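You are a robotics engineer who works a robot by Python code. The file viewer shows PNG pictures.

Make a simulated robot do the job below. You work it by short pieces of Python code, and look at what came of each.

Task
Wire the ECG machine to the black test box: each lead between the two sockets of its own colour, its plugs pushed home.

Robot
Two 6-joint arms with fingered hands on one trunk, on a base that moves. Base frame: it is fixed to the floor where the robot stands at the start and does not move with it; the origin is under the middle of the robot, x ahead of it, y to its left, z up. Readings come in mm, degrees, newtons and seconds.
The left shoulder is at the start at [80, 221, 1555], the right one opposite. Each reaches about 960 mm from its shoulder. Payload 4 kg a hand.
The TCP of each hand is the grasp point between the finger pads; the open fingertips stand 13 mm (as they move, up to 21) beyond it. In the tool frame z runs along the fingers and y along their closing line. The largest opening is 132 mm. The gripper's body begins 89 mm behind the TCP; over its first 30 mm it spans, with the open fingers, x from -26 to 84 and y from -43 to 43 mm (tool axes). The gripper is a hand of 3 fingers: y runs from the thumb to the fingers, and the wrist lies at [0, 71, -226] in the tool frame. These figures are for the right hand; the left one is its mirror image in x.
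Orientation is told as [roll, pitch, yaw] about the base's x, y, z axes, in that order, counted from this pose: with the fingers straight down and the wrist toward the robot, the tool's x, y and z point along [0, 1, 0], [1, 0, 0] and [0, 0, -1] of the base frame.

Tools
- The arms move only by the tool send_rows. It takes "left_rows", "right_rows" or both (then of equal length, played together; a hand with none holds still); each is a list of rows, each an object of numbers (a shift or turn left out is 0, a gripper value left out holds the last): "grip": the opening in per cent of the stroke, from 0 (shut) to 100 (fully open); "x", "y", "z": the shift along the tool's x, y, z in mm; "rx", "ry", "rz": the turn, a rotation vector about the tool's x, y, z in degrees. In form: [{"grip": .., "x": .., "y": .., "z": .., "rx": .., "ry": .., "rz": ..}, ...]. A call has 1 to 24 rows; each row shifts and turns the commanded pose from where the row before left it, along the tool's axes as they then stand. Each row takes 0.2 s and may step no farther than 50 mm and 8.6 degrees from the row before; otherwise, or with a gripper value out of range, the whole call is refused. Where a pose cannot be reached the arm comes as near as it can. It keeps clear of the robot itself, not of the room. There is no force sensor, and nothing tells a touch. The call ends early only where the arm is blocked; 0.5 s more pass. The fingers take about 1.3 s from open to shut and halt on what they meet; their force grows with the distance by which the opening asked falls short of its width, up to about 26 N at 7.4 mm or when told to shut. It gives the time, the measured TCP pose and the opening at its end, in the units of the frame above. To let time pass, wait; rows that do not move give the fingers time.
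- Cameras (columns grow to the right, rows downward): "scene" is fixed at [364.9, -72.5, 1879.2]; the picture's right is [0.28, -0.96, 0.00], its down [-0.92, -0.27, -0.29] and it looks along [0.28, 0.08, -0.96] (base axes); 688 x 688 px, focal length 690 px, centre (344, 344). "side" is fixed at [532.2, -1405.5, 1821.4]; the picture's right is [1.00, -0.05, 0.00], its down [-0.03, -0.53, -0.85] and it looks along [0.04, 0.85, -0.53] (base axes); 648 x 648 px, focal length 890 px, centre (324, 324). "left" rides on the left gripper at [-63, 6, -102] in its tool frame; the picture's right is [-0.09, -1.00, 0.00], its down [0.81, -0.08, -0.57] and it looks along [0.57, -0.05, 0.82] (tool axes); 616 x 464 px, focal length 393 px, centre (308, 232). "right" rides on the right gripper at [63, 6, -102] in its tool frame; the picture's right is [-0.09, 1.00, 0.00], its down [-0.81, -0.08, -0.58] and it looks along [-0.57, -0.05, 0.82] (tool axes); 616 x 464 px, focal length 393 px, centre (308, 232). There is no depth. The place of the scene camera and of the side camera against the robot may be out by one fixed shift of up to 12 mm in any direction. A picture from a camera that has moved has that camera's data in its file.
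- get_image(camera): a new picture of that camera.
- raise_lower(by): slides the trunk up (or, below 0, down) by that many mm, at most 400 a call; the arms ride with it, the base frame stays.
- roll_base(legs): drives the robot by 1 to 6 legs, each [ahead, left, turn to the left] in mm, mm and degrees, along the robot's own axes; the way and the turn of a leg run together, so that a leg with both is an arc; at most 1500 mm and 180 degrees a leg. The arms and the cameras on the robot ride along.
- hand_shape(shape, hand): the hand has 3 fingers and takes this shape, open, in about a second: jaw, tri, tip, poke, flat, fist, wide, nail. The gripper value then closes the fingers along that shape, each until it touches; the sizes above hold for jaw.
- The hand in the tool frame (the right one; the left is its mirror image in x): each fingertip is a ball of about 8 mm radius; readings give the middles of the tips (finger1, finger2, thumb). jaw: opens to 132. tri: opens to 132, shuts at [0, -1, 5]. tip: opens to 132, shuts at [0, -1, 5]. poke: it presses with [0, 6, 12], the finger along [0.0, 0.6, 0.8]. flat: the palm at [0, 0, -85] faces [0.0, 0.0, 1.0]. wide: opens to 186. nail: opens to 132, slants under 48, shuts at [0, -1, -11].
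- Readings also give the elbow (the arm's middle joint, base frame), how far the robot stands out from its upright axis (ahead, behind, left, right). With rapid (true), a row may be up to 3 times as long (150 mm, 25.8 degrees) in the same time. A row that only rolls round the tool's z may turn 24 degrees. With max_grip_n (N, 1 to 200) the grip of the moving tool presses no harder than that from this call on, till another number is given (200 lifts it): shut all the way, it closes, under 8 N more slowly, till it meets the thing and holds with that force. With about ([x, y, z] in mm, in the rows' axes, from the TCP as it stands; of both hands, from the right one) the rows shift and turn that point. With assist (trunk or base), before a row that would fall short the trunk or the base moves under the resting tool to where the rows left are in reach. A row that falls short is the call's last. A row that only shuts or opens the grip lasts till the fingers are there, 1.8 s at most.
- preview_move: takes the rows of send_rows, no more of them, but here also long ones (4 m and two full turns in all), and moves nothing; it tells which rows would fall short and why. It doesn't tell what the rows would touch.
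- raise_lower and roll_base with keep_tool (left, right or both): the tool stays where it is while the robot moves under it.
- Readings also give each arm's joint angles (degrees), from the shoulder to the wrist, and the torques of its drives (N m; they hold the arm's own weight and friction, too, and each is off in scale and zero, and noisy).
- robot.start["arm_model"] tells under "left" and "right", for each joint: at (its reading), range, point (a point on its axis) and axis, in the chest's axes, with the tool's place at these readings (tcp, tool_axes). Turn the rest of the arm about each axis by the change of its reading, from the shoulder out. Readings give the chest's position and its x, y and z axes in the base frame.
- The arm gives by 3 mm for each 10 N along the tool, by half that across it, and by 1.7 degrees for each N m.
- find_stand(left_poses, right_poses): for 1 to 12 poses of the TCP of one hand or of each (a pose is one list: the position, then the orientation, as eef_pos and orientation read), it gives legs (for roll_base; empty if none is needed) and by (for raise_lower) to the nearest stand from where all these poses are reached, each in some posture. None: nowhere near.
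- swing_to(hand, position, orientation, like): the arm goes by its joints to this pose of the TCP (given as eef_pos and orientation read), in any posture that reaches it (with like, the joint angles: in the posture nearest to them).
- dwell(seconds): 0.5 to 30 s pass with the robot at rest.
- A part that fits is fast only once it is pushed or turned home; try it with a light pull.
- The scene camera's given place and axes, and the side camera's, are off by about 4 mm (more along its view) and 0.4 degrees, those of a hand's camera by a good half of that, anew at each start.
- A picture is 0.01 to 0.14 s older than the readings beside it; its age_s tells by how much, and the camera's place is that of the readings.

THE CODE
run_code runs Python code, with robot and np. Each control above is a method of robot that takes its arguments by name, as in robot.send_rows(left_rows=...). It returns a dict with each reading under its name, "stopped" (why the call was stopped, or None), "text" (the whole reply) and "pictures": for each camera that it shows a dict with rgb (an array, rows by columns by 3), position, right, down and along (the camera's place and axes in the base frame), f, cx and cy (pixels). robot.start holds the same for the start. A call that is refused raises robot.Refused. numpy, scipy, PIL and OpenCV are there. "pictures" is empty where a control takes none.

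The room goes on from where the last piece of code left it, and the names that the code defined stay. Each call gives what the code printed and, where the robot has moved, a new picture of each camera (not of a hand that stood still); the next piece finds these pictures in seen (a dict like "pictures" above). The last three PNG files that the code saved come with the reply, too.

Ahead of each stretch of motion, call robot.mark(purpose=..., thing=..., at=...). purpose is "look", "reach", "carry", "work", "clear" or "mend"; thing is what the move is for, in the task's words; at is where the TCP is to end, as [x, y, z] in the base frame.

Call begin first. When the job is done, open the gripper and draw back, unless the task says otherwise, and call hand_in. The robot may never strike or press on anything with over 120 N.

Request:
begin()

```text
The code runs in /workdir/runs/start0.
t: 0.0
left_eef_pos: [569.3, 398.3, 943.2]
left_orientation: [0.1, 0.0, -0.1]
left_finger_gap: 131.8
left_shape: jaw
left_fingertips: [[-11.5, 74.0, 4.6], [12.6, 73.5, 5.1], [-0.2, -75.2, 3.4]]
left_joint angles: [17.8, 37.2, 0.0, 40.7, -12.6, -115.8, -19.4]
left_joint torques: [-1.14, 20.5, -0.53, 5.0, -0.06, -0.73, 0.04]
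left_elbow: [325.7, 297.6, 1277.9]
right_eef_pos: [569.4, -398.3, 943.2]
right_orientation: [0.1, 0.1, 0.0]
right_finger_gap: 131.8
right_shape: jaw
right_fingertips: [[11.6, 73.5, 5.2], [-12.6, 74.0, 4.8], [-0.2, -75.1, 4.3]]
right_joint angles: [17.8, 37.3, 0.0, 40.6, -12.5, -115.8, -19.3]
right_joint torques: [-0.11, 13.89, 0.97, 4.9, 0.04, -0.76, 0.04]
right_elbow: [322.9, -302.8, 1280.4]
trunk travel left (down, up): [-808.0, 32.0]
robot x, y, heading: [2.3, 0.6, -0.1]
stands out: [703.0, 290.0, 448.0, 448.0]
chest position: [4.8, -0.6, 1555.6]
chest axes: [[1.0, 0.0, -0.0034], [0.0, 1.0, 0.0], [0.0034, 0.0, 1.0]]
at 0 s; pictures: scene, right, left, side
```

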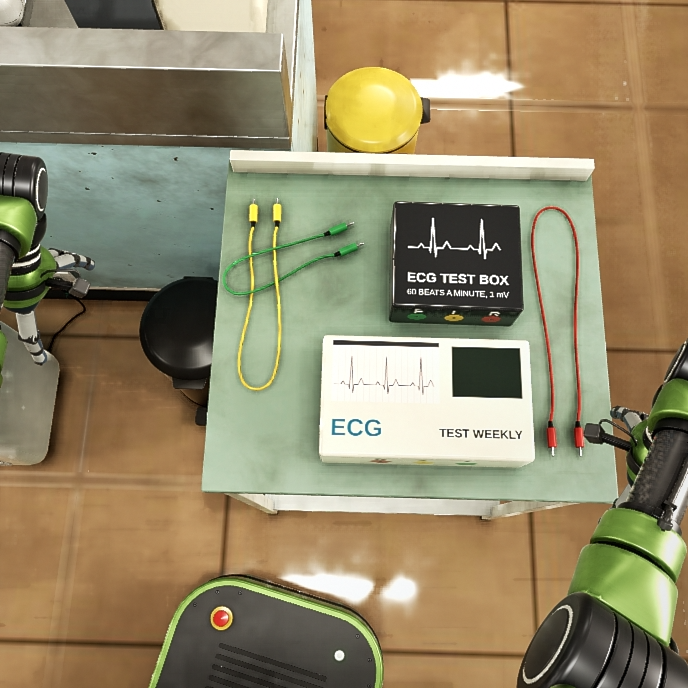

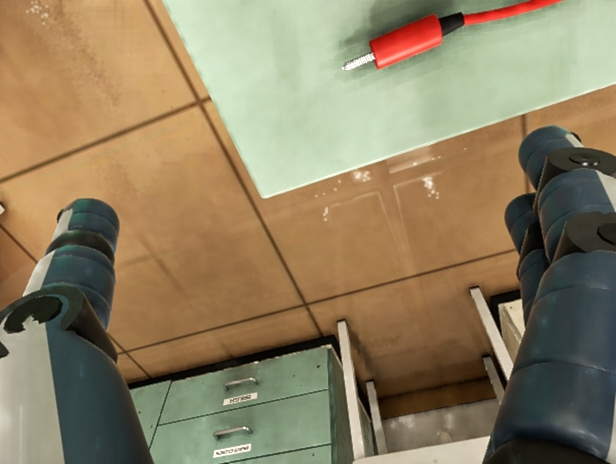

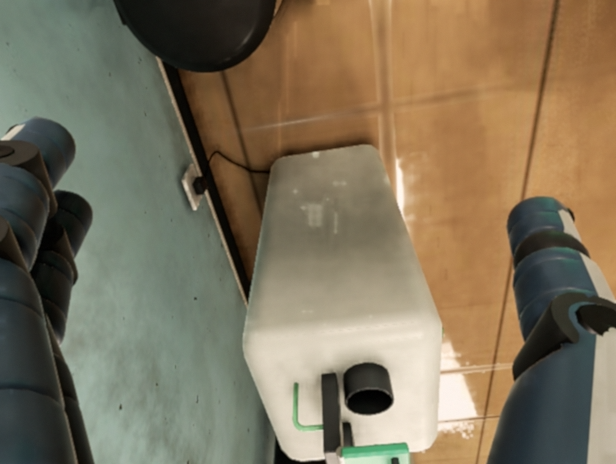

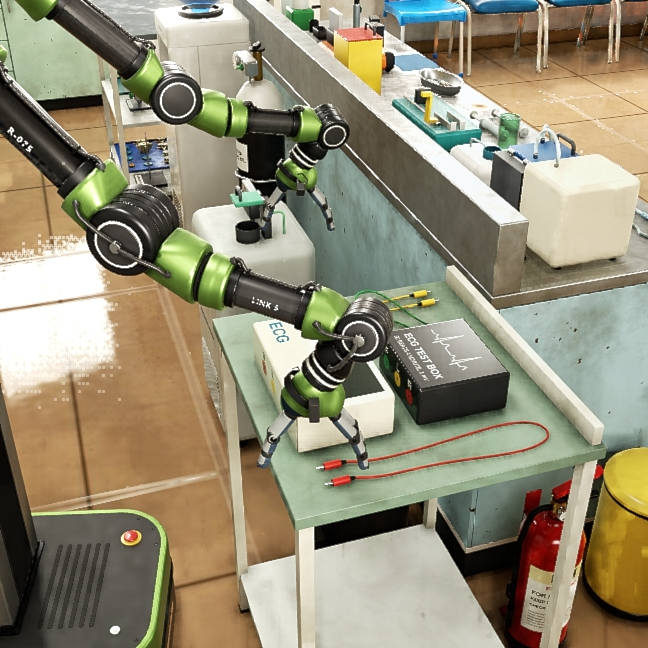

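```python
import numpy as np, cv2, json
from PIL import Image
print(robot.start.keys())
P0 = robot.start['pictures']
for k,v in P0.items():
    print(k, {a:(b if a!='rgb' else b.shape) for a,b in v.items()})
print(robot.start['arm_model'])
def crop(pic, box, s, name, grid=0):
    im = pic['rgb'] if isinstance(pic, dict) else pic
    x0,y0,x1,y1 = box
    c = cv2.resize(im[y0:y1,x0:x1], None, fx=s, fy=s, interpolation=cv2.INTER_CUBIC)
    c = c.copy()
    if grid:
        for x in range((x0//grid+1)*grid, x1, grid):
            X=int((x-x0+0.5)*s); cv2.line(c,(X,0),(X,8),(255,0,255),1); cv2.putText(c,str(x),(X-12,20),cv2.FONT_HERSHEY_SIMPLEX,0.4,(255,0,255),1)
        for y in range((y0//grid+1)*grid, y1, grid):
            Y=int((y-y0+0.5)*s); cv2.line(c,(0,Y),(8,Y),(255,0,255),1); cv2.putText(c,str(y),(10,Y+4),cv2.FONT_HERSHEY_SIMPLEX,0.4,(255,0,255),1)
    Image.fromarray(c).save(name)
crop(P0['scene'],(190,140,630,520),3,'a.png',20)
crop(P0['side'],(200,250,620,550),3,'b.png',20)
```

```text
dict_keys(['stopped', 'text', 't', 'left_eef_pos', 'left_orientation', 'left_finger_gap', 'left_shape', 'left_fingertips', 'left_joint angles', 'left_joint torques', 'left_elbow', 'right_eef_pos', 'right_orientation', 'right_finger_gap', 'right_shape', 'right_fingertips', 'right_joint angles', 'right_joint torques', 'right_elbow', 'trunk travel left (down, up)', 'robot x, y, heading', 'stands out', 'chest position', 'chest axes', 'pictures', 'arm_model'])
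scene {'position': array([ 364.9,  -72.5, 1879.2]), 'right': array([ 0.2797, -0.9601,  0.    ]), 'down': array([-0.9197, -0.2679, -0.2871]), 'along': array([ 0.2757,  0.0803, -0.9579]), 'f': 689.9, 'cx': 344.0, 'cy': 344.0, 'age_s': 0.098, 'rgb': (688, 688, 3)}
right {'position': array([ 574.5, -335.1, 1044.6]), 'right': array([ 0.9956, -0.0934, -0.0022]), 'down': array([-0.075 , -0.8138,  0.5762]), 'along': array([-0.0557, -0.5736, -0.8173]), 'f': 393.2, 'cx': 308.0, 'cy': 232.0, 'age_s': 0.026, 'rgb': (464, 616, 3)}
left {'position': array([ 573.8,  335.7, 1044.4]), 'right': array([-0.9957, -0.0919, -0.0013]), 'down': array([-0.0757,  0.8132,  0.577 ]), 'along': array([-0.0519,  0.5747, -0.8167]), 'f': 393.2, 'cx': 308.0, 'cy': 232.0, 'age_s': 0.026, 'rgb': (464, 616, 3)}
side {'position': array([  532.2, -1405.5,  1821.4]), 'right': array([ 0.9987, -0.0513,  0.    ]), 'down': array([-0.0274, -0.532 , -0.8463]), 'along': array([ 0.0435,  0.8452, -0.5327]), 'f': 890.2, 'cx': 324.0, 'cy': 324.0, 'age_s': 0.071, 'rgb': (648, 648, 3)}
{'left': {'at': [17.75, 37.17, 0.0, 40.74, -12.65, -115.77, -19.42], 'range': [[-107.0, 107.0], [-66.0, 124.0], [0.0, 0.0], [2.0, 147.0], [-164.0, 164.0], [-115.0, 115.0], [-172.0, 172.0]], 'point': [[74.4, 220.8, 104.0], [74.7, 220.8, 0.4], [139.8, 241.6, -89.0], [320.2, 299.1, -274.7], [414.8, 329.3, -334.4], [631.5, 398.7, -382.4], [586.9, 398.8, -436.3]], 'axis': [[-0.0034, 0.0, 1.0], [0.3049, -0.9524, 0.001], [0.0, 0.0, 0.0], [0.3049, -0.9524, 0.001], [-0.9319, -0.2981, 0.2064], [0.2545, -0.9433, -0.2133], [0.6378, -0.002, 0.7702]], 'slides': [False, False, False, False, False, False, False], 'tcp': [562.3, 399.1, -608.5], 'tool_axes': [[0.0016, 1.0, 0.0013], [1.0, -0.0016, 0.0065], [0.0065, 0.0013, -1.0]]}, 'right': {'at': [17.76, 37.26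, 0.0, 40.56, -12.54, -115.78, -19.33], 'range': [[-107.0, 107.0], [-66.0, 124.0], [0.0, 0.0], [2.0, 147.0], [-164.0, 164.0], [-115.0, 115.0], [-172.0, 172.0]], 'point': [[74.4, -220.8, 104.0], [74.7, -220.8, 0.4], [139.9, -241.6, -88.9], [320.6, -299.3, -274.2], [415.1, -329.5, -334.1], [631.8, -398.8, -382.4], [587.1, -398.8, -436.3]], 'axis': [[0.0034, 0.0, -1.0], [-0.305, -0.9523, -0.001], [0.0, 0.0, 0.0], [-0.305, -0.9523, -0.001], [0.9316, -0.2982, -0.2078], [-0.2548, -0.9436, 0.2114], [-0.6385, 0.0, -0.7697]], 'slides': [False, False, False, False, False, False, False], 'tcp': [562.3, -398.8, -608.4], 'tool_axes': [[0.0001, 1.0, -0.0001], [1.0, -0.0001, 0.0056], [0.0056, -0.0001, -1.0]]}}
at 0 s; pictures: a.png, b.png
```

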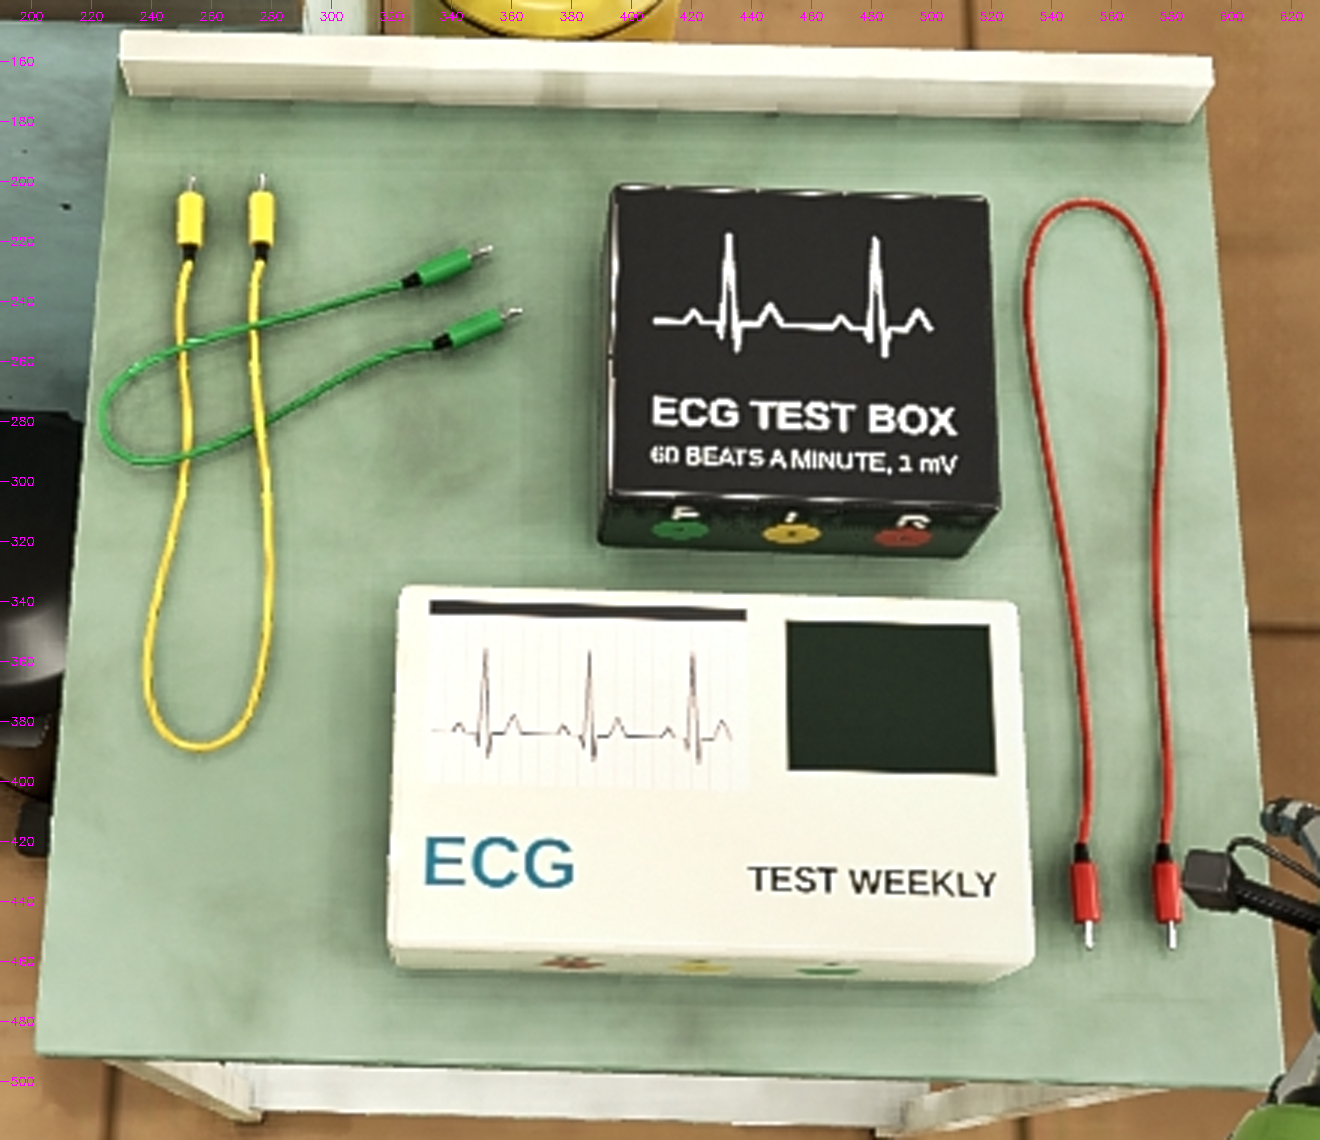

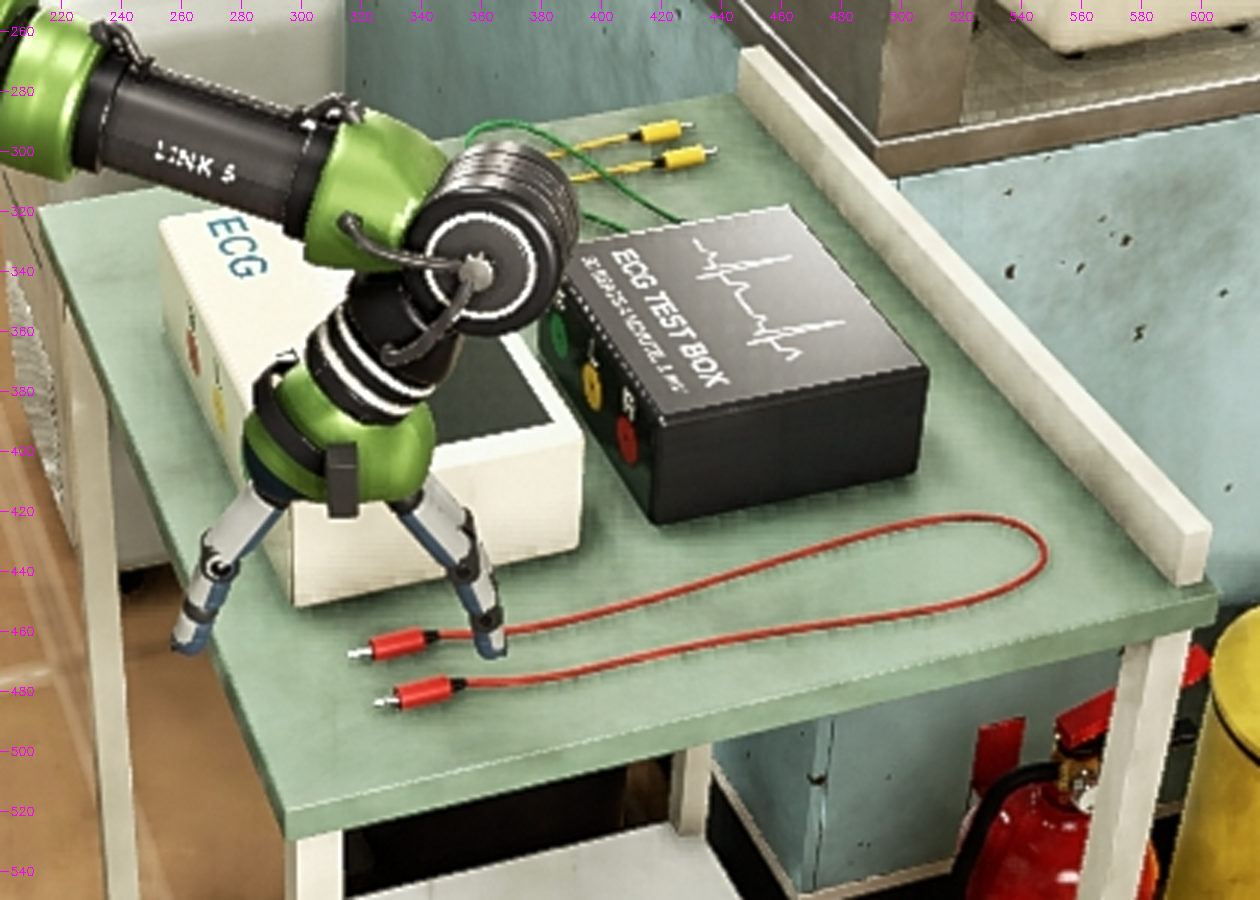

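```python
def ray(pic,u,v):
    d = pic['along'] + pic['right']*(u-pic['cx'])/pic['f'] + pic['down']*(v-pic['cy'])/pic['f']
    return np.array(pic['position'],float), d/np.linalg.norm(d)
def proj(pic,p):
    q=np.array(p,float)-pic['position']
    z=q@pic['along']
    return np.array([pic['cx']+pic['f']*(q@pic['right'])/z, pic['cy']+pic['f']*(q@pic['down'])/z])
def tri(obs):
    A=np.zeros((3,3));b=np.zeros(3)
    rs=[ray(p,u,v) for p,u,v in obs]
    for o,d in rs:
        M=np.eye(3)-np.outer(d,d);A+=M;b+=M@o
    x=np.linalg.solve(A,b)
    res=[np.linalg.norm(np.cross(x-o,d)) for o,d in rs]
    return x,np.round(res,1)
def onz(pic,u,v,z):
    o,d=ray(pic,u,v); return o+d*(z-o[2])/d[2]
np.set_printoptions(precision=1,suppress=True)
S=P0['scene'];D=P0['side']
def A(x,y): return (190+x/3-0.5,140+y/3-0.5)
def B(x,y): return (200+x/3-0.5,250+y/3-0.5)
pts={'table FL':(A(37,1053),B(40,209)),'table FR':(A(1283,1088),B(286,812)),
'box top BL':(A(613,185),B(790,206)),'box top BR':(A(989,198),B(929,369)),'box top FR':(A(1000,508),B(660,420)),
'box bot FR':(A(963,558),B(655,525)),
'box G':(A(680,529),B(559,335)),'box Y':(A(792,533),B(592,386)),'box R':(A(903,538),B(627,440)),
'ecg top FL':(A(388,945),B(160,219)),'ecg top BR':(A(1018,602),B(584,430)),'ecg bot FR':(A(990,983),B(295,607)),
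'ecg R':(A(572,963),B(193,353)),'ecg Y':(A(702,967),B(219,408)),
'red1 tip':(A(1090,948),B(348,655)),'red2 tip':(A(1172,948),B(374,704)),
'red1 back':(A(1083,862),B(425,638)),'red2 back':(A(1165,862),B(452,686)),
'yel1 tip':(A(193,177),B(694,124)),'yel2 tip':(A(263,173),B(719,150)),
'rail top BR':(A(1214,57),B(1212,524)),
}
for k,(a,b) in pts.items():
    print(k,*tri([(S,*a),(D,*b)]))
crop(P0['right'],(300,0,616,120),4,'a.png',20)
crop(S,(380,290,540,340),8,'b.png',10)
crop(S,(350,440,510,480),8,'c.png',10)
```

```text
table FL [386.2 148.4 861.2] [1.4 1.4]
table FR [ 539.  -431.6  861.6] [0.5 0.5]
box top BL [867.4  -3.8 944.2] [3.2 3.2]
box top BR [ 912.3 -186.2  946.7] [2.5 2.5]
box top FR [ 753.3 -225.9  945.8] [2.4 2.4]
box bot FR [ 753.8 -225.6  871.2] [1.3 1.3]
box G [714.9 -82.2 905.1] [2.5 2.5]
box Y [ 728.4 -136.1  905.4] [2.4 2.4]
box R [ 741.7 -189.6  905.2] [2.1 2.1]
ecg top FL [473.6  -5.4 946.7] [1.1 1.1]
ecg top BR [ 708.1 -242.6  952.5] [1.4 1.4]
ecg bot FR [ 547.4 -284.4  869.4] [0.3 0.3]
ecg R [493.8 -87.6 902.9] [2.2 2.2]
ecg Y [ 509.  -146.4  904.5] [1.9 1.9]
red1 tip [ 575.7 -327.1  871.6] [1.6 1.6]
red2 tip [ 587.2 -365.3  871.1] [1.3 1.3]
red1 back [ 616.8 -315.5  871.4] [0.9 0.9]
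red2 back [ 628.2 -354.1  871.4] [0.8 0.8]
yel1 tip [846.3 220.5 874.3] [3.3 3.3]
yel2 tip [858.8 184.9 873.8] [3.8 3.8]
rail top BR [1048.5 -287.8  910.6] [2.5 2.5]
at 0 s; pictures: a.png, b.png, c.png
```

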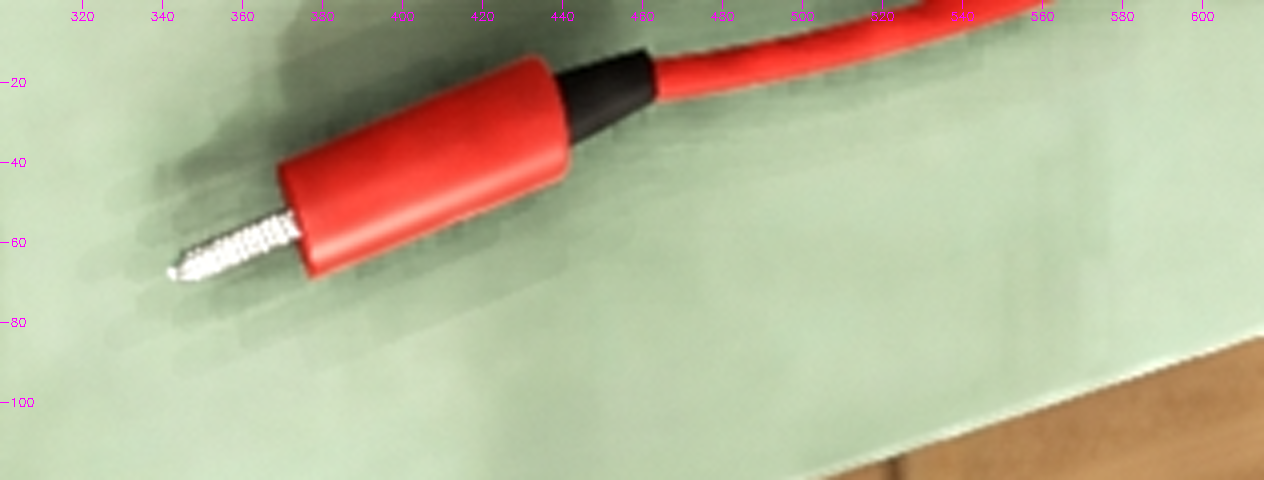

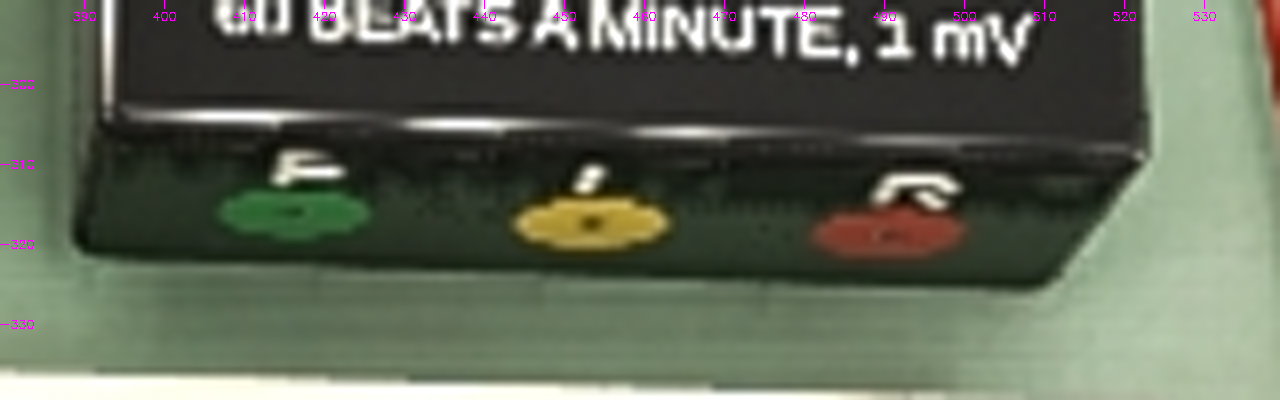

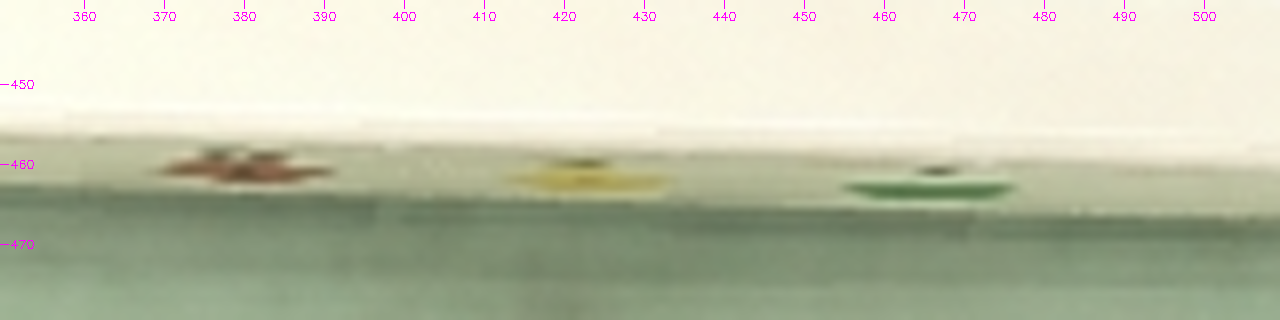

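```python
R0=P0['right']
def Cc(x,y): return (300+x/4-0.5,y/4-0.5)
zp=871.5
for n,(x,y) in {'tip':(168,273),'bodyfront':(296,220),'bodyback':(553,115),'relief':(655,78),'e1':(279,164),'e2':(312,278)}.items():
    print(n,onz(R0,*Cc(x,y),zp))
print('red2 tip 3 cams',tri([(S,*A(1172,948)),(D,*B(374,704)),(R0,*Cc(168,273))]))
print('red2 tip S+R',tri([(S,*A(1172,948)),(R0,*Cc(168,273))]), tri([(D,*B(374,704)),(R0,*Cc(168,273))]))
print('corner',tri([(S,*A(1283,1088)),(R0,264,197.5)]),tri([(D,*B(286,812)),(R0,264,197.5)]))
def plen(pp,z=867):
    q=np.array([onz(S,*A(*p),z) for p in pp]); return np.linalg.norm(np.diff(q,axis=0),axis=1).sum()
print('green',plen([(402,284),(330,305),(255,328),(190,343),(140,362),(110,390),(102,420),(113,448),(145,462),(190,456),(240,435),(290,408),(350,372),(400,352),(433,346)]))
print('yellow',plen([(189,262),(181,320),(187,420),(178,520),(155,610),(146,680),(160,728),(198,748),(238,733),(262,680),(270,580),(262,450),(254,340),(260,262)]))
print('red',plen([(1083,843),(1087,760),(1075,620),(1048,470),(1028,320),(1032,250),(1055,212),(1090,203),(1125,216),(1152,265),(1164,360),(1156,540),(1160,680),(1167,780),(1163,843)]))
crop(D,(360,360,440,440),12,'a.png',10)
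crop(D,(240,390,390,480),8,'b.png',10)
crop(S,(0,230,130,390),6,'c.png',10)
```

```text
tip [ 584.4 -374.6  871.5]
bodyfront [ 597.6 -370.7  871.5]
bodyback [ 622.8 -363.4  871.5]
relief [ 632.4 -361.1  871.5]
e1 [ 595.9 -365.3  871.5]
e2 [ 599.3 -376.5  871.5]
red2 tip 3 cams (array([ 586. , -369.2,  874.4]), array([5.1, 0.2, 5. ]))
red2 tip S+R (array([ 585.8, -368.6,  876.6]), array([5.1, 5.1])) (array([ 584.8, -373.2,  877.9]), array([0.8, 0.8]))
corner (array([ 540.3, -432.7,  866.7]), array([3.2, 3.2])) (array([ 539.9, -436.4,  865.8]), array([1.5, 1.5]))
green 386.87133850731465
yellow 566.4075912189385
red 737.9791582234443
at 0 s; pictures: a.png, b.png, c.png
```

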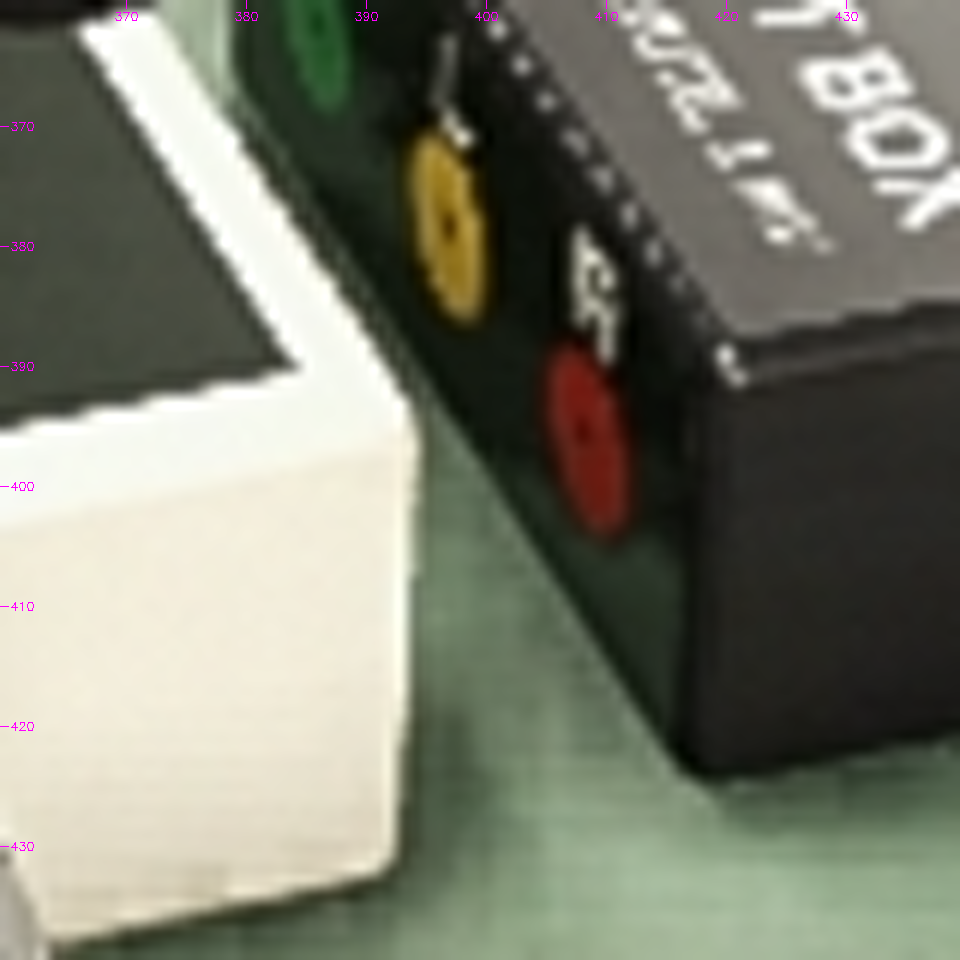

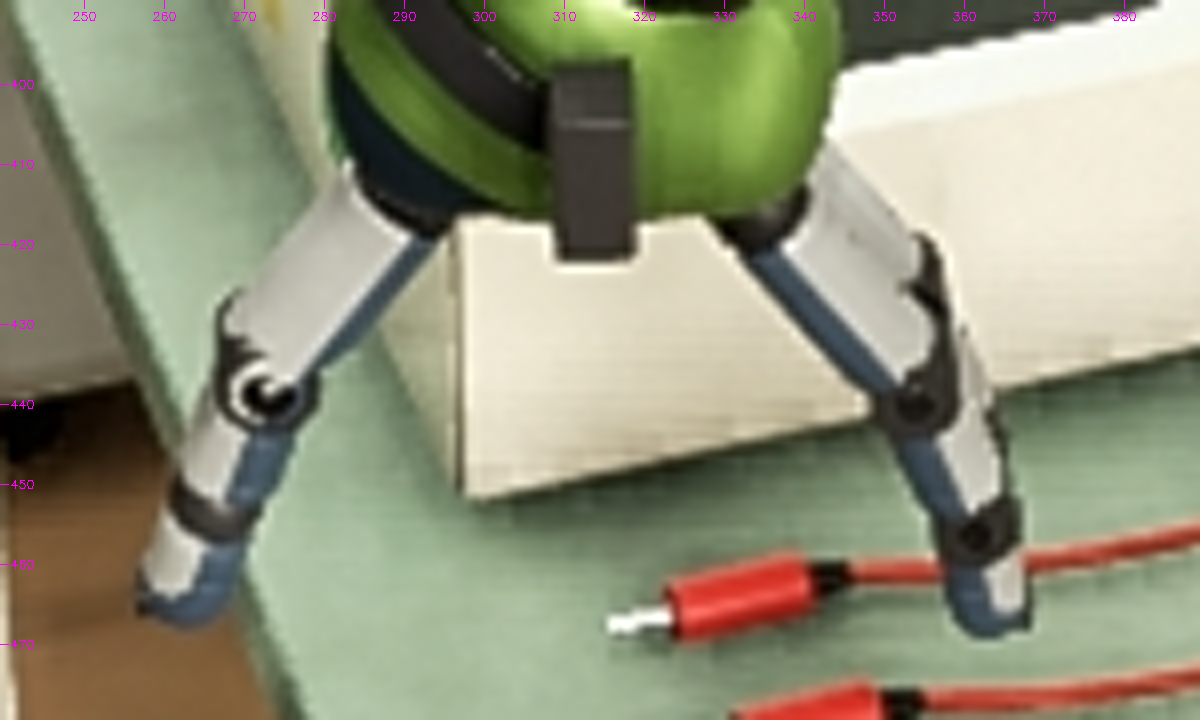

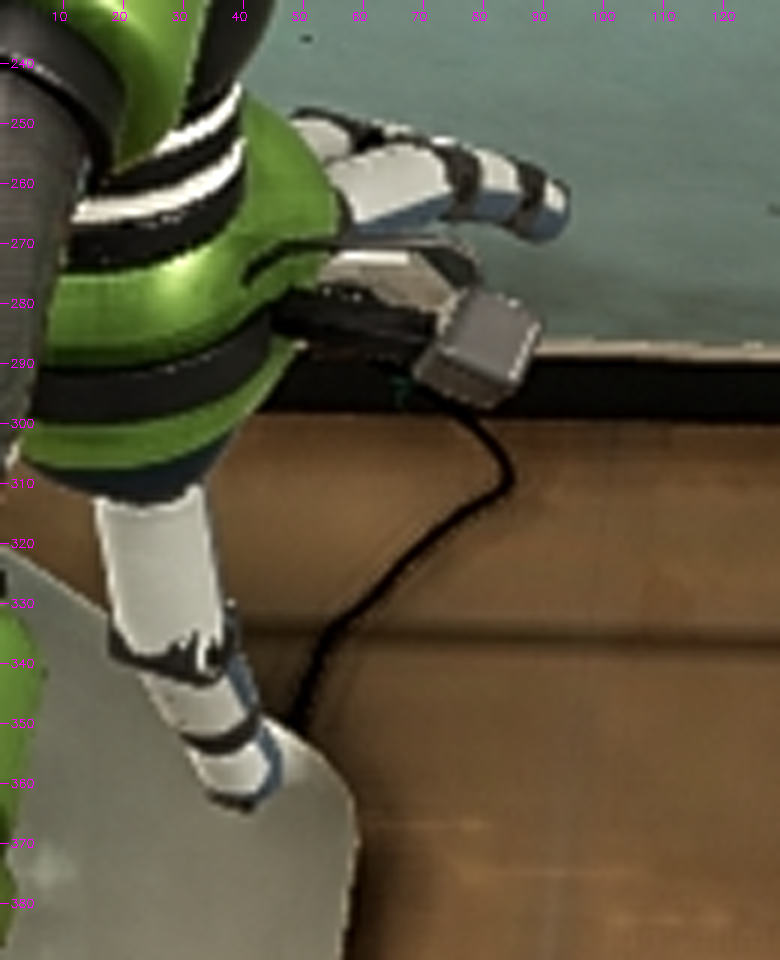

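```python
from scipy.spatial.transform import Rotation as Rot
from scipy.optimize import least_squares
AM=robot.start['arm_model']
RT0=np.array([[0,1,0],[1,0,0],[0,0,-1.]]).T
def ori2R(o): return Rot.from_euler('xyz',o,degrees=True).as_matrix()@RT0
def R2ori(R): return Rot.from_matrix(R@RT0.T).as_euler('xyz',degrees=True)
def rv(ax,a):
    K=np.array([[0,-ax[2],ax[1]],[ax[2],0,-ax[0]],[-ax[1],ax[0],0]]);return np.eye(3)+np.sin(a)*K+(1-np.cos(a))*K@K
JI=[0,1,3,4,5,6]
MOD={}
for h in AM:
    m=AM[h]; ax=np.array(m['axis'])[JI]; ax=ax/np.linalg.norm(ax,axis=1)[:,None]
    MOD[h]=dict(ax=ax,pt=np.array(m['point'])[JI],at=np.array(m['at'])[JI],rg=np.array(m['range'])[JI],tcp=np.array(m['tcp']),R=Rot.from_matrix(np.array(m['tool_axes']).T).as_matrix())
def fk(h,q,full=False):
    m=MOD[h];R=np.eye(3);t=np.zeros(3);ps=[];axs=[]
    for i in range(6):
        ps.append(R@m['pt'][i]+t);axs.append(R@m['ax'][i])
        Ri=rv(m['ax'][i],np.radians(q[i]-m['at'][i]))
        t=t+R@(m['pt'][i]-Ri@m['pt'][i]);R=R@Ri
    p=R@m['tcp']+t
    if full: return p,R@m['R'],np.array(ps),np.array(axs)
    return p,R@m['R']
def ik(h,p,R,q0=None,it=40):
    q=np.array(MOD[h]['at'] if q0 is None else q0,float)
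    for _ in range(it):
        pp,RR,ps,axs=fk(h,q,True)
        e=np.r_[p-pp,300*Rot.from_matrix(R@RR.T).as_rotvec()]
        if np.linalg.norm(e)<0.05:break
        J=np.vstack([np.cross(axs,pp-ps).T,300*axs.T])
        dq=np.linalg.solve(J.T@J+100*np.eye(6),J.T@e)
        dq*=min(1,0.5/np.abs(dq).max())
        q=q+np.degrees(dq); q[2]=max(q[2],0)
    rg=MOD[h]['rg']
    return q,np.linalg.norm(e),np.minimum(q-rg[:,0],rg[:,1]-q).min()
TH=14.6
U=np.array([np.cos(np.radians(TH)),np.sin(np.radians(TH)),0]);V=np.array([-U[1],U[0],0]);Z=np.array([0,0,1.])
def uv(p): return np.array([p@U,p@V,p[2]])
def xy(u,v,z): return u*U+v*V+z*Z
for n,a,b in [('g1',(493,248),(417,278)),('g2',(522,311),(450,341)),('y1',(193,177),(190,245)),('y2',(263,173),(261,243)),('r1',(1090,948),(1083,862)),('r2',(1172,948),(1165,862))]:
    t=onz(S,*A(*a),871.5);k=onz(S,*A(*b),871.5);d=uv(t)-uv(k)
    print(n,'tip',uv(t),'back',uv(k),'len',np.linalg.norm(d).round(1),'dir',np.degrees(np.arctan2(d[1],d[0])).round(1))
def handR(h,pindir):  # pindir in table frame deg; camera behind the plug
    return ori2R([0,0,TH+pindir+(90 if h=='right' else -90)])
poses={'g':(800,-125,876,-68),'y1':(850,0,876,0),'y2':(850,-38,876,0),'r1':(510,-465,876,180),'r2':(510,-505,876,180),
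'bG':(685,-262,910,0),'bY':(685,-318,910,0),'bR':(685,-373,910,0),'eR':(425,-213,910,0),'eY':(425,-273,910,0),'eG':(425,-333,910,0)}
def chestT(u0,v0,hd,z):
    return xy(u0,v0,z),Rot.from_euler('z',TH+hd,degrees=True).as_matrix()
def test(h,u0,v0,hd,z,dz=0):
    c,Rc=chestT(u0,v0,hd,z);out={}
    for k,(u,v,zz,pd) in poses.items():
        R=Rc.T@handR(h,pd);p=Rc.T@(xy(u,v,zz+dz)-c)
        yaw=R2ori(R)[2]
        s=1 if h=='right' else -1
        q0=[0,40,50,70*np.sign(yaw)*s*0.5,-90,-yaw*s*0.8]
        best=None
        for q0 in ([0,40,50,40,-90,-80],[0,40,50,-40,-90,80],[0,40,50,40,-90,80],[0,40,50,-40,-90,-80]):
            q,e,m=ik(h,p,R,q0,25)
            if e<1 and (best is None or m>best[1]):best=(q,m)
            if best is not None and best[1]>0:break
        out[k]=best
    return out
for h in ['left','right']:
    for z in [1450,1350,1280]:
        o=test(h,95,-230,0,z)
        print(h,z,{k:(None if v is None else int(v[1])) for k,v in o.items()})
o=test('left',95,-230,0,1350)
for k,v in o.items(): print(k,v)
```

```text
g1 tip [ 842.  -163.5  871.5] back [ 823.1 -123.3  871.5] len 44.3 dir -64.9
g2 tip [ 805.5 -179.8  871.5] back [ 787.1 -142.1  871.5] len 42.0 dir -64.0
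y1 tip [879.7   0.3 871.5] back [839.1  -0.8 871.5] len 40.7 dir 1.5
y2 tip [883.3 -37.5 871.5] back [841.3 -38.8 871.5] len 41.9 dir 1.8
r1 tip [ 476.3 -462.   871.5] back [ 518.3 -461.   871.5] len 42.0 dir -178.7
r2 tip [ 477.4 -501.7  871.5] back [ 519.4 -501.2  871.5] len 42.0 dir -179.3
left 1450 {'g': 37, 'y1': None, 'y2': None, 'r1': 38, 'r2': 37, 'bG': 6, 'bY': 11, 'bR': None, 'eR': -17, 'eY': -19, 'eG': -19}
left 1350 {'g': 29, 'y1': None, 'y2': None, 'r1': 31, 'r2': 29, 'bG': -6, 'bY': -5, 'bR': 0, 'eR': -29, 'eY': -31, 'eG': -32}
left 1280 {'g': 25, 'y1': 18, 'y2': 18, 'r1': 26, 'r2': 25, 'bG': -13, 'bY': -12, 'bR': -9, 'eR': -36, 'eY': -38, 'eG': -39}
right 1450 {'g': None, 'y1': None, 'y2': None, 'r1': 7, 'r2': 3, 'bG': 5, 'bY': 6, 'bR': 8, 'eR': -18, 'eY': -15, 'eG': -10}
right 1350 {'g': None, 'y1': None, 'y2': None, 'r1': -4, 'r2': -8, 'bG': -6, 'bY': -5, 'bR': -2, 'eR': -31, 'eY': -28, 'eG': -23}
right 1280 {'g': None, 'y1': None, 'y2': None, 'r1': -12, 'r2': -16, 'bG': -13, 'bY': -11, 'bR': -9, 'eR': -37, 'eY': -34, 'eG': -30}
g (array([ -14.2,   33.7,   69.3,  -23.7,  -70.7, -142.5]), np.float64(29.494202518451033))
y1 None
y2 None
r1 (array([-48.6,  22.6,  87.5,  25.8, -79.1, 140.9]), np.float64(31.13873483099306))
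r2 (array([-51.4,  27.4,  79.9,  24.6, -75.5, 142.1]), np.float64(29.889950445269335))
bG (array([ -32.2,   39.4,   65.2,  -39.7, -121.7,  -74.2]), np.float64(-6.7352937558852375))
bY (array([ -36.4,   45.9,   53.3,  -36.6, -120.1,  -66.6]), np.float64(-5.0864517593144285))
bR (array([ -40.2,   55.7,   34.5,  -32.6, -114.8,  -57.3]), np.float64(0.18348986786581634))
eR (array([ -47.2,    4.5,  118.6,  -48.7, -144.6,  -78.3]), np.float64(-29.587266487434505))
eY (array([ -52.7,   10.9,  110.4,  -45. , -146.8,  -70.2]), np.float64(-31.775839146448362))
eG (array([ -57.2,   17.8,  100.7,  -39.8, -147.3,  -61.5]), np.float64(-32.286794532965956))
at 0 s; pictures: none, as the robot has not moved
```

```python
print('estop',tri([(S,220,617),(D,132,536)]),'led',tri([(S,339,656),(D,115,630)]))
zb=tri([(S,339,656),(D,115,630)])[0][2]
for p in [(149,686),(165,630),(190,590),(225,575),(260,579),(300,590),(345,603),(372,630),(384,680)]:
    print(p,onz(S,*p,zb))
print('leg FL foot',uv(onz(D,245,610,0)),'shelf corner', )
for z in [100,150,200]: print(z,uv(onz(D,241,574,z)))
print('FL leg scene',uv(onz(S,274,515,0)),uv(onz(S,484,520,0)))
def handR(h,pindir,roll=0,pitch=0):
    R=ori2R([0,0,TH+pindir+(90 if h=='right' else -90)])
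    return R@Rot.from_euler('x',roll,degrees=True).as_matrix()@Rot.from_euler('y',pitch,degrees=True).as_matrix()
poses={'g1':(828,-138,876,-65),'g2':(792,-156,876,-64),'y1':(849,-6,876,0),'y2':(851,-44,876,0),'r1':(510,-467,876,180),'r2':(510,-507,876,180),
'bG':(685,-262,910,0),'bY':(685,-318,910,0),'bR':(685,-373,910,0),'eR':(425,-213,910,0),'eY':(425,-273,910,0),'eG':(425,-333,910,0)}
def test(h,u0,v0,hd,z,dz=0,roll=0):
    c,Rc=chestT(u0,v0,hd,z);out={}
    for k,(u,v,zz,pd) in poses.items():
        R=Rc.T@handR(h,pd,roll if k[0] in 'be' else 0);p=Rc.T@(xy(u,v,zz+dz)-c)
        q0=[0,40,50,-40,-90,-100] if k[0]!='r' else [0,40,50,40,-90,100]
        q,e,m=ik(h,p,R,q0,30)
        out[k]=(q,m) if e<1 else None
    return out
for (u0,v0,hd) in [(100,-480,0),(100,-450,-15),(90,-500,-15),(80,-450,-25),(80,-520,-25)]:
  for z in [1550,1450,1350]:
    o=test('left',u0,v0,hd,z)
    print((u0,v0,hd),z,{k:(None if v is None else int(v[1])) for k,v in o.items()})
print(handR('left',0,20)[:,2]@V)
```

```text
estop (array([153.5, 149.7, 256.2]), array([1.6, 1.6])) led (array([ 151.9, -123.2,  255.3]), array([0.7, 0.7]))
(149, 686) [-17.8 250.5 255.3]
(165, 630) [ 96.3 256.7 255.3]
(190, 590) [189.3 232.4 255.3]
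(225, 575) [240.9 168.2 255.3]
(260, 579) [254.7  90.5 255.3]
(300, 590) [257.6  -2.  255.3]
(345, 603) [ 259.5 -105.5  255.3]
(372, 630) [ 222.8 -177.6  255.3]
(384, 680) [ 134.1 -229.1  255.3]
leg FL foot [429.9  23.6   0. ] shelf corner
100 [431.4  52.9 100. ]
150 [423.5   8.  150. ]
200 [415.7 -37.  200. ]
FL leg scene [420.3  25.7   0. ] [ 423.4 -529.6    0. ]
(100, -480, 0) 1550 {'g1': None, 'g2': 23, 'y1': None, 'y2': None, 'r1': 43, 'r2': 47, 'bG': 25, 'bY': 23, 'bR': 21, 'eR': 22, 'eY': 14, 'eG': 6}
(100, -480, 0) 1450 {'g1': 14, 'g2': 15, 'y1': None, 'y2': None, 'r1': 30, 'r2': 33, 'bG': 12, 'bY': 9, 'bR': 6, 'eR': 10, 'eY': 1, 'eG': -6}
(100, -480, 0) 1350 {'g1': 9, 'g2': 11, 'y1': None, 'y2': None, 'r1': 16, 'r2': 20, 'bG': 0, 'bY': -2, 'bR': -4, 'eR': -3, 'eY': -11, 'eG': -19}
(100, -450, -15) 1550 {'g1': 20, 'g2': 20, 'y1': None, 'y2': None, 'r1': 46, 'r2': 50, 'bG': 21, 'bY': 17, 'bR': 15, 'eR': 23, 'eY': 12, 'eG': 3}
(100, -450, -15) 1450 {'g1': 11, 'g2': 13, 'y1': None, 'y2': None, 'r1': 32, 'r2': 36, 'bG': 8, 'bY': 4, 'bR': 1, 'eR': 10, 'eY': 0, 'eG': -9}
(100, -450, -15) 1350 {'g1': 7, 'g2': 9, 'y1': 33, 'y2': 29, 'r1': 18, 'r2': 21, 'bG': -2, 'bY': -6, 'bR': -9, 'eR': -3, 'eY': -14, 'eG': -23}
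(90, -500, -15) 1550 {'g1': 16, 'g2': 13, 'y1': None, 'y2': None, 'r1': 40, 'r2': 44, 'bG': 25, 'bY': 21, 'bR': 18, 'eR': 32, 'eY': 21, 'eG': 11}
(90, -500, -15) 1450 {'g1': 6, 'g2': 7, 'y1': None, 'y2': None, 'r1': 27, 'r2': 31, 'bG': 12, 'bY': 8, 'bR': 5, 'eR': 17, 'eY': 8, 'eG': -1}
(90, -500, -15) 1350 {'g1': 3, 'g2': 4, 'y1': 25, 'y2': 34, 'r1': 13, 'r2': 17, 'bG': 1, 'bY': -2, 'bR': -6, 'eR': 3, 'eY': -5, 'eG': -15}
(80, -450, -25) 1550 {'g1': 14, 'g2': 15, 'y1': None, 'y2': None, 'r1': 44, 'r2': 48, 'bG': 22, 'bY': 18, 'bR': 15, 'eR': 28, 'eY': 16, 'eG': 6}
(80, -450, -25) 1450 {'g1': 7, 'g2': 9, 'y1': None, 'y2': 10, 'r1': 31, 'r2': 34, 'bG': 10, 'bY': 5, 'bR': 2, 'eR': 15, 'eY': 4, 'eG': -6}
(80, -450, -25) 1350 {'g1': 4, 'g2': 6, 'y1': 34, 'y2': 30, 'r1': 17, 'r2': 20, 'bG': -1, 'bY': -5, 'bR': -8, 'eR': 0, 'eY': -9, 'eG': -20}
(80, -520, -25) 1550 {'g1': 3, 'g2': 4, 'y1': None, 'y2': None, 'r1': 36, 'r2': 41, 'bG': 28, 'bY': 23, 'bR': 19, 'eR': 33, 'eY': 30, 'eG': 18}
(80, -520, -25) 1450 {'g1': 0, 'g2': 0, 'y1': None, 'y2': None, 'r1': 23, 'r2': 28, 'bG': 15, 'bY': 11, 'bR': 6, 'eR': 16, 'eY': 15, 'eG': 6}
(80, -520, -25) 1350 {'g1': -2, 'g2': 0, 'y1': 28, 'y2': 37, 'r1': 9, 'r2': 14, 'bG': 3, 'bY': 0, 'bR': -4, 'eR': 2, 'eY': 0, 'eG': -7}
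0.34202014332566866
at 0 s; pictures: none, as the robot has not moved
```

```python
for z in [1555,1500,1330]:
    o=test('left',110,-480,-6,z)
    print(z,{k:(None if v is None else int(v[1])) for k,v in o.items()})
tgt=xy(110,-480,0)[:2]-np.array([2.3,0.6]); dth=TH-6+0.1
a=np.radians(dth/2-0.1)
leg=np.array([[np.cos(a),np.sin(a)],[-np.sin(a),np.cos(a)]])@tgt/np.sinc(np.radians(dth/2)/np.pi)
print(leg,dth)
robot.mark(purpose='reach',thing='black test box',at=list(xy(717,-143,943)))
r=robot.roll_base(legs=[[float(leg[0]),float(leg[1]),float(dth)]])
print(r['text'])
print(uv(np.r_[r['robot x, y, heading'][:2],0]),uv(np.array(r['left_eef_pos'])))
```

```text
1555 {'g1': None, 'g2': 21, 'y1': None, 'y2': None, 'r1': 44, 'r2': 48, 'bG': 24, 'bY': 21, 'bR': 18, 'eR': 25, 'eY': 15, 'eG': 7}
1500 {'g1': 14, 'g2': 15, 'y1': None, 'y2': None, 'r1': 37, 'r2': 41, 'bG': 17, 'bY': 13, 'bR': 10, 'eR': 18, 'eY': 8, 'eG': 0}
1330 {'g1': 6, 'g2': 8, 'y1': 32, 'y2': 32, 'r1': 14, 'r2': 17, 'bG': -2, 'bY': -6, 'bR': -9, 'eR': -4, 'eY': -14, 'eG': -22}
[ 192.3 -453.3] 8.7
t: 3.1
left_eef_pos: [728.2, 56.0, 942.4]
left_orientation: [0.0, 0.0, 8.6]
left_finger_gap: 131.8
left_shape: jaw
left_fingertips: [[-11.5, 74.0, 4.6], [12.6, 73.5, 5.1], [-0.2, -75.2, 3.4]]
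left_joint angles: [17.8, 37.2, 0.0, 40.7, -12.7, -115.8, -19.4]
left_joint torques: [-1.8, 21.02, -0.46, 4.96, 0.04, -0.7, 0.1]
left_elbow: [503.4, -79.3, 1279.7]
right_eef_pos: [848.9, -731.7, 943.7]
right_orientation: [-0.1, 0.0, 8.7]
right_finger_gap: 131.8
right_shape: jaw
right_fingertips: [[11.6, 73.5, 5.2], [-12.6, 74.0, 4.8], [-0.2, -75.1, 4.3]]
right_joint angles: [17.7, 37.3, 0.0, 40.6, -12.5, -115.9, -19.3]
right_joint torques: [-0.67, 13.66, 0.75, 5.12, 0.1, -0.68, 0.05]
right_elbow: [594.3, -670.8, 1278.8]
trunk travel left (down, up): [-808.0, 32.0]
robot x, y, heading: [225.3, -425.2, 8.7]
stands out: [702.0, 290.0, 450.0, 446.0]
chest position: [230.8, -422.1, 1554.3]
chest axes: [[0.9886, 0.1505, -0.0027], [-0.1506, 0.9886, -0.0017], [0.0024, 0.0021, 1.0]]
[ 110.8 -468.3    0. ] [ 718.8 -129.4  942.4]
at 3 s; pictures: scene, right, left, side
```

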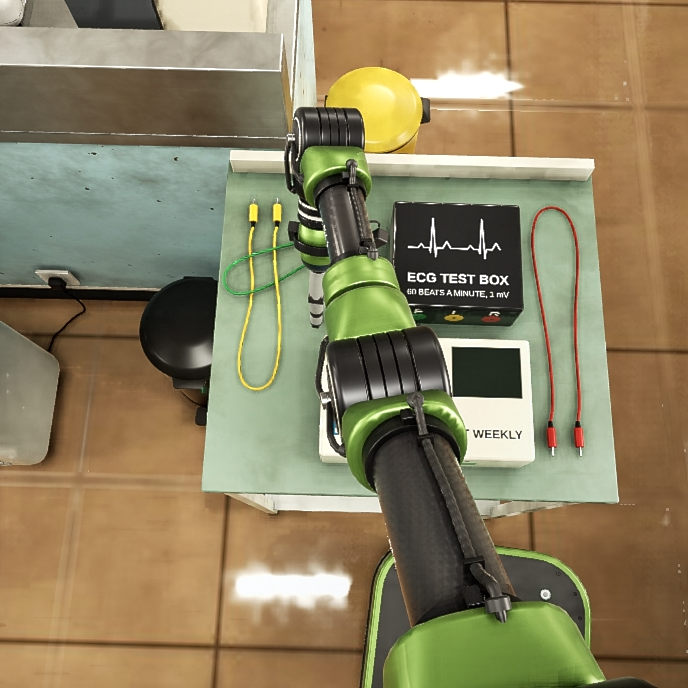

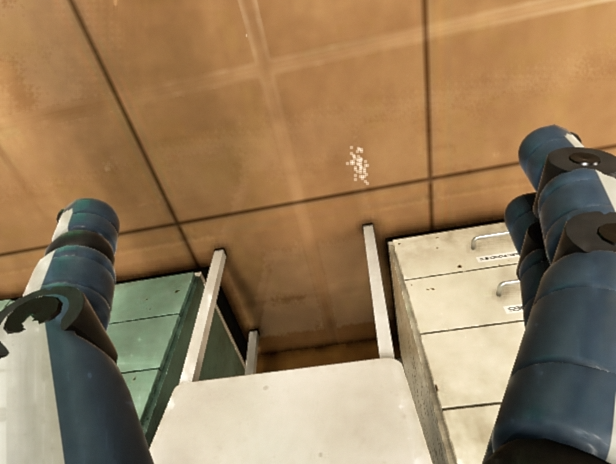

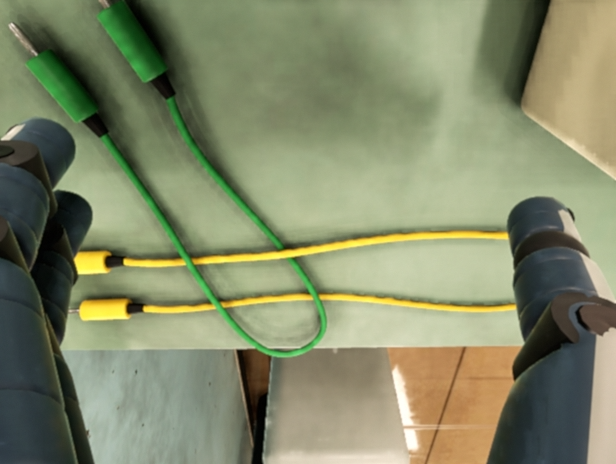

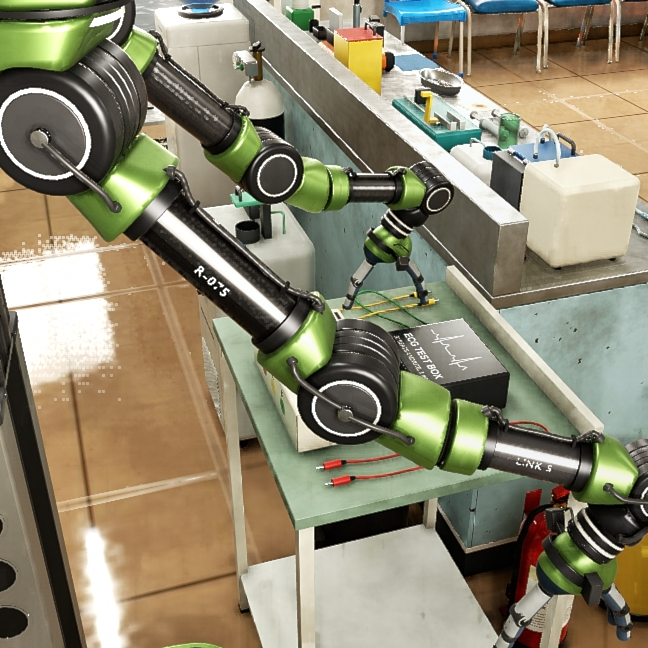

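```python
P1=dict(seen); r1=r
L1=P1['left']
crop(L1,(0,0,200,150),6,'a.png',20)
crop(L1,(50,230,200,340),8,'b.png',10)
crop(P1['side'],(320,240,460,330),8,'c.png',10)
print(np.abs(P1['scene']['rgb'][440:470,315:340].astype(int)-S['rgb'][440:470,315:340]).mean())
```

```text
25.983555555555554
at 3 s; pictures: a.png, b.png, c.png
```

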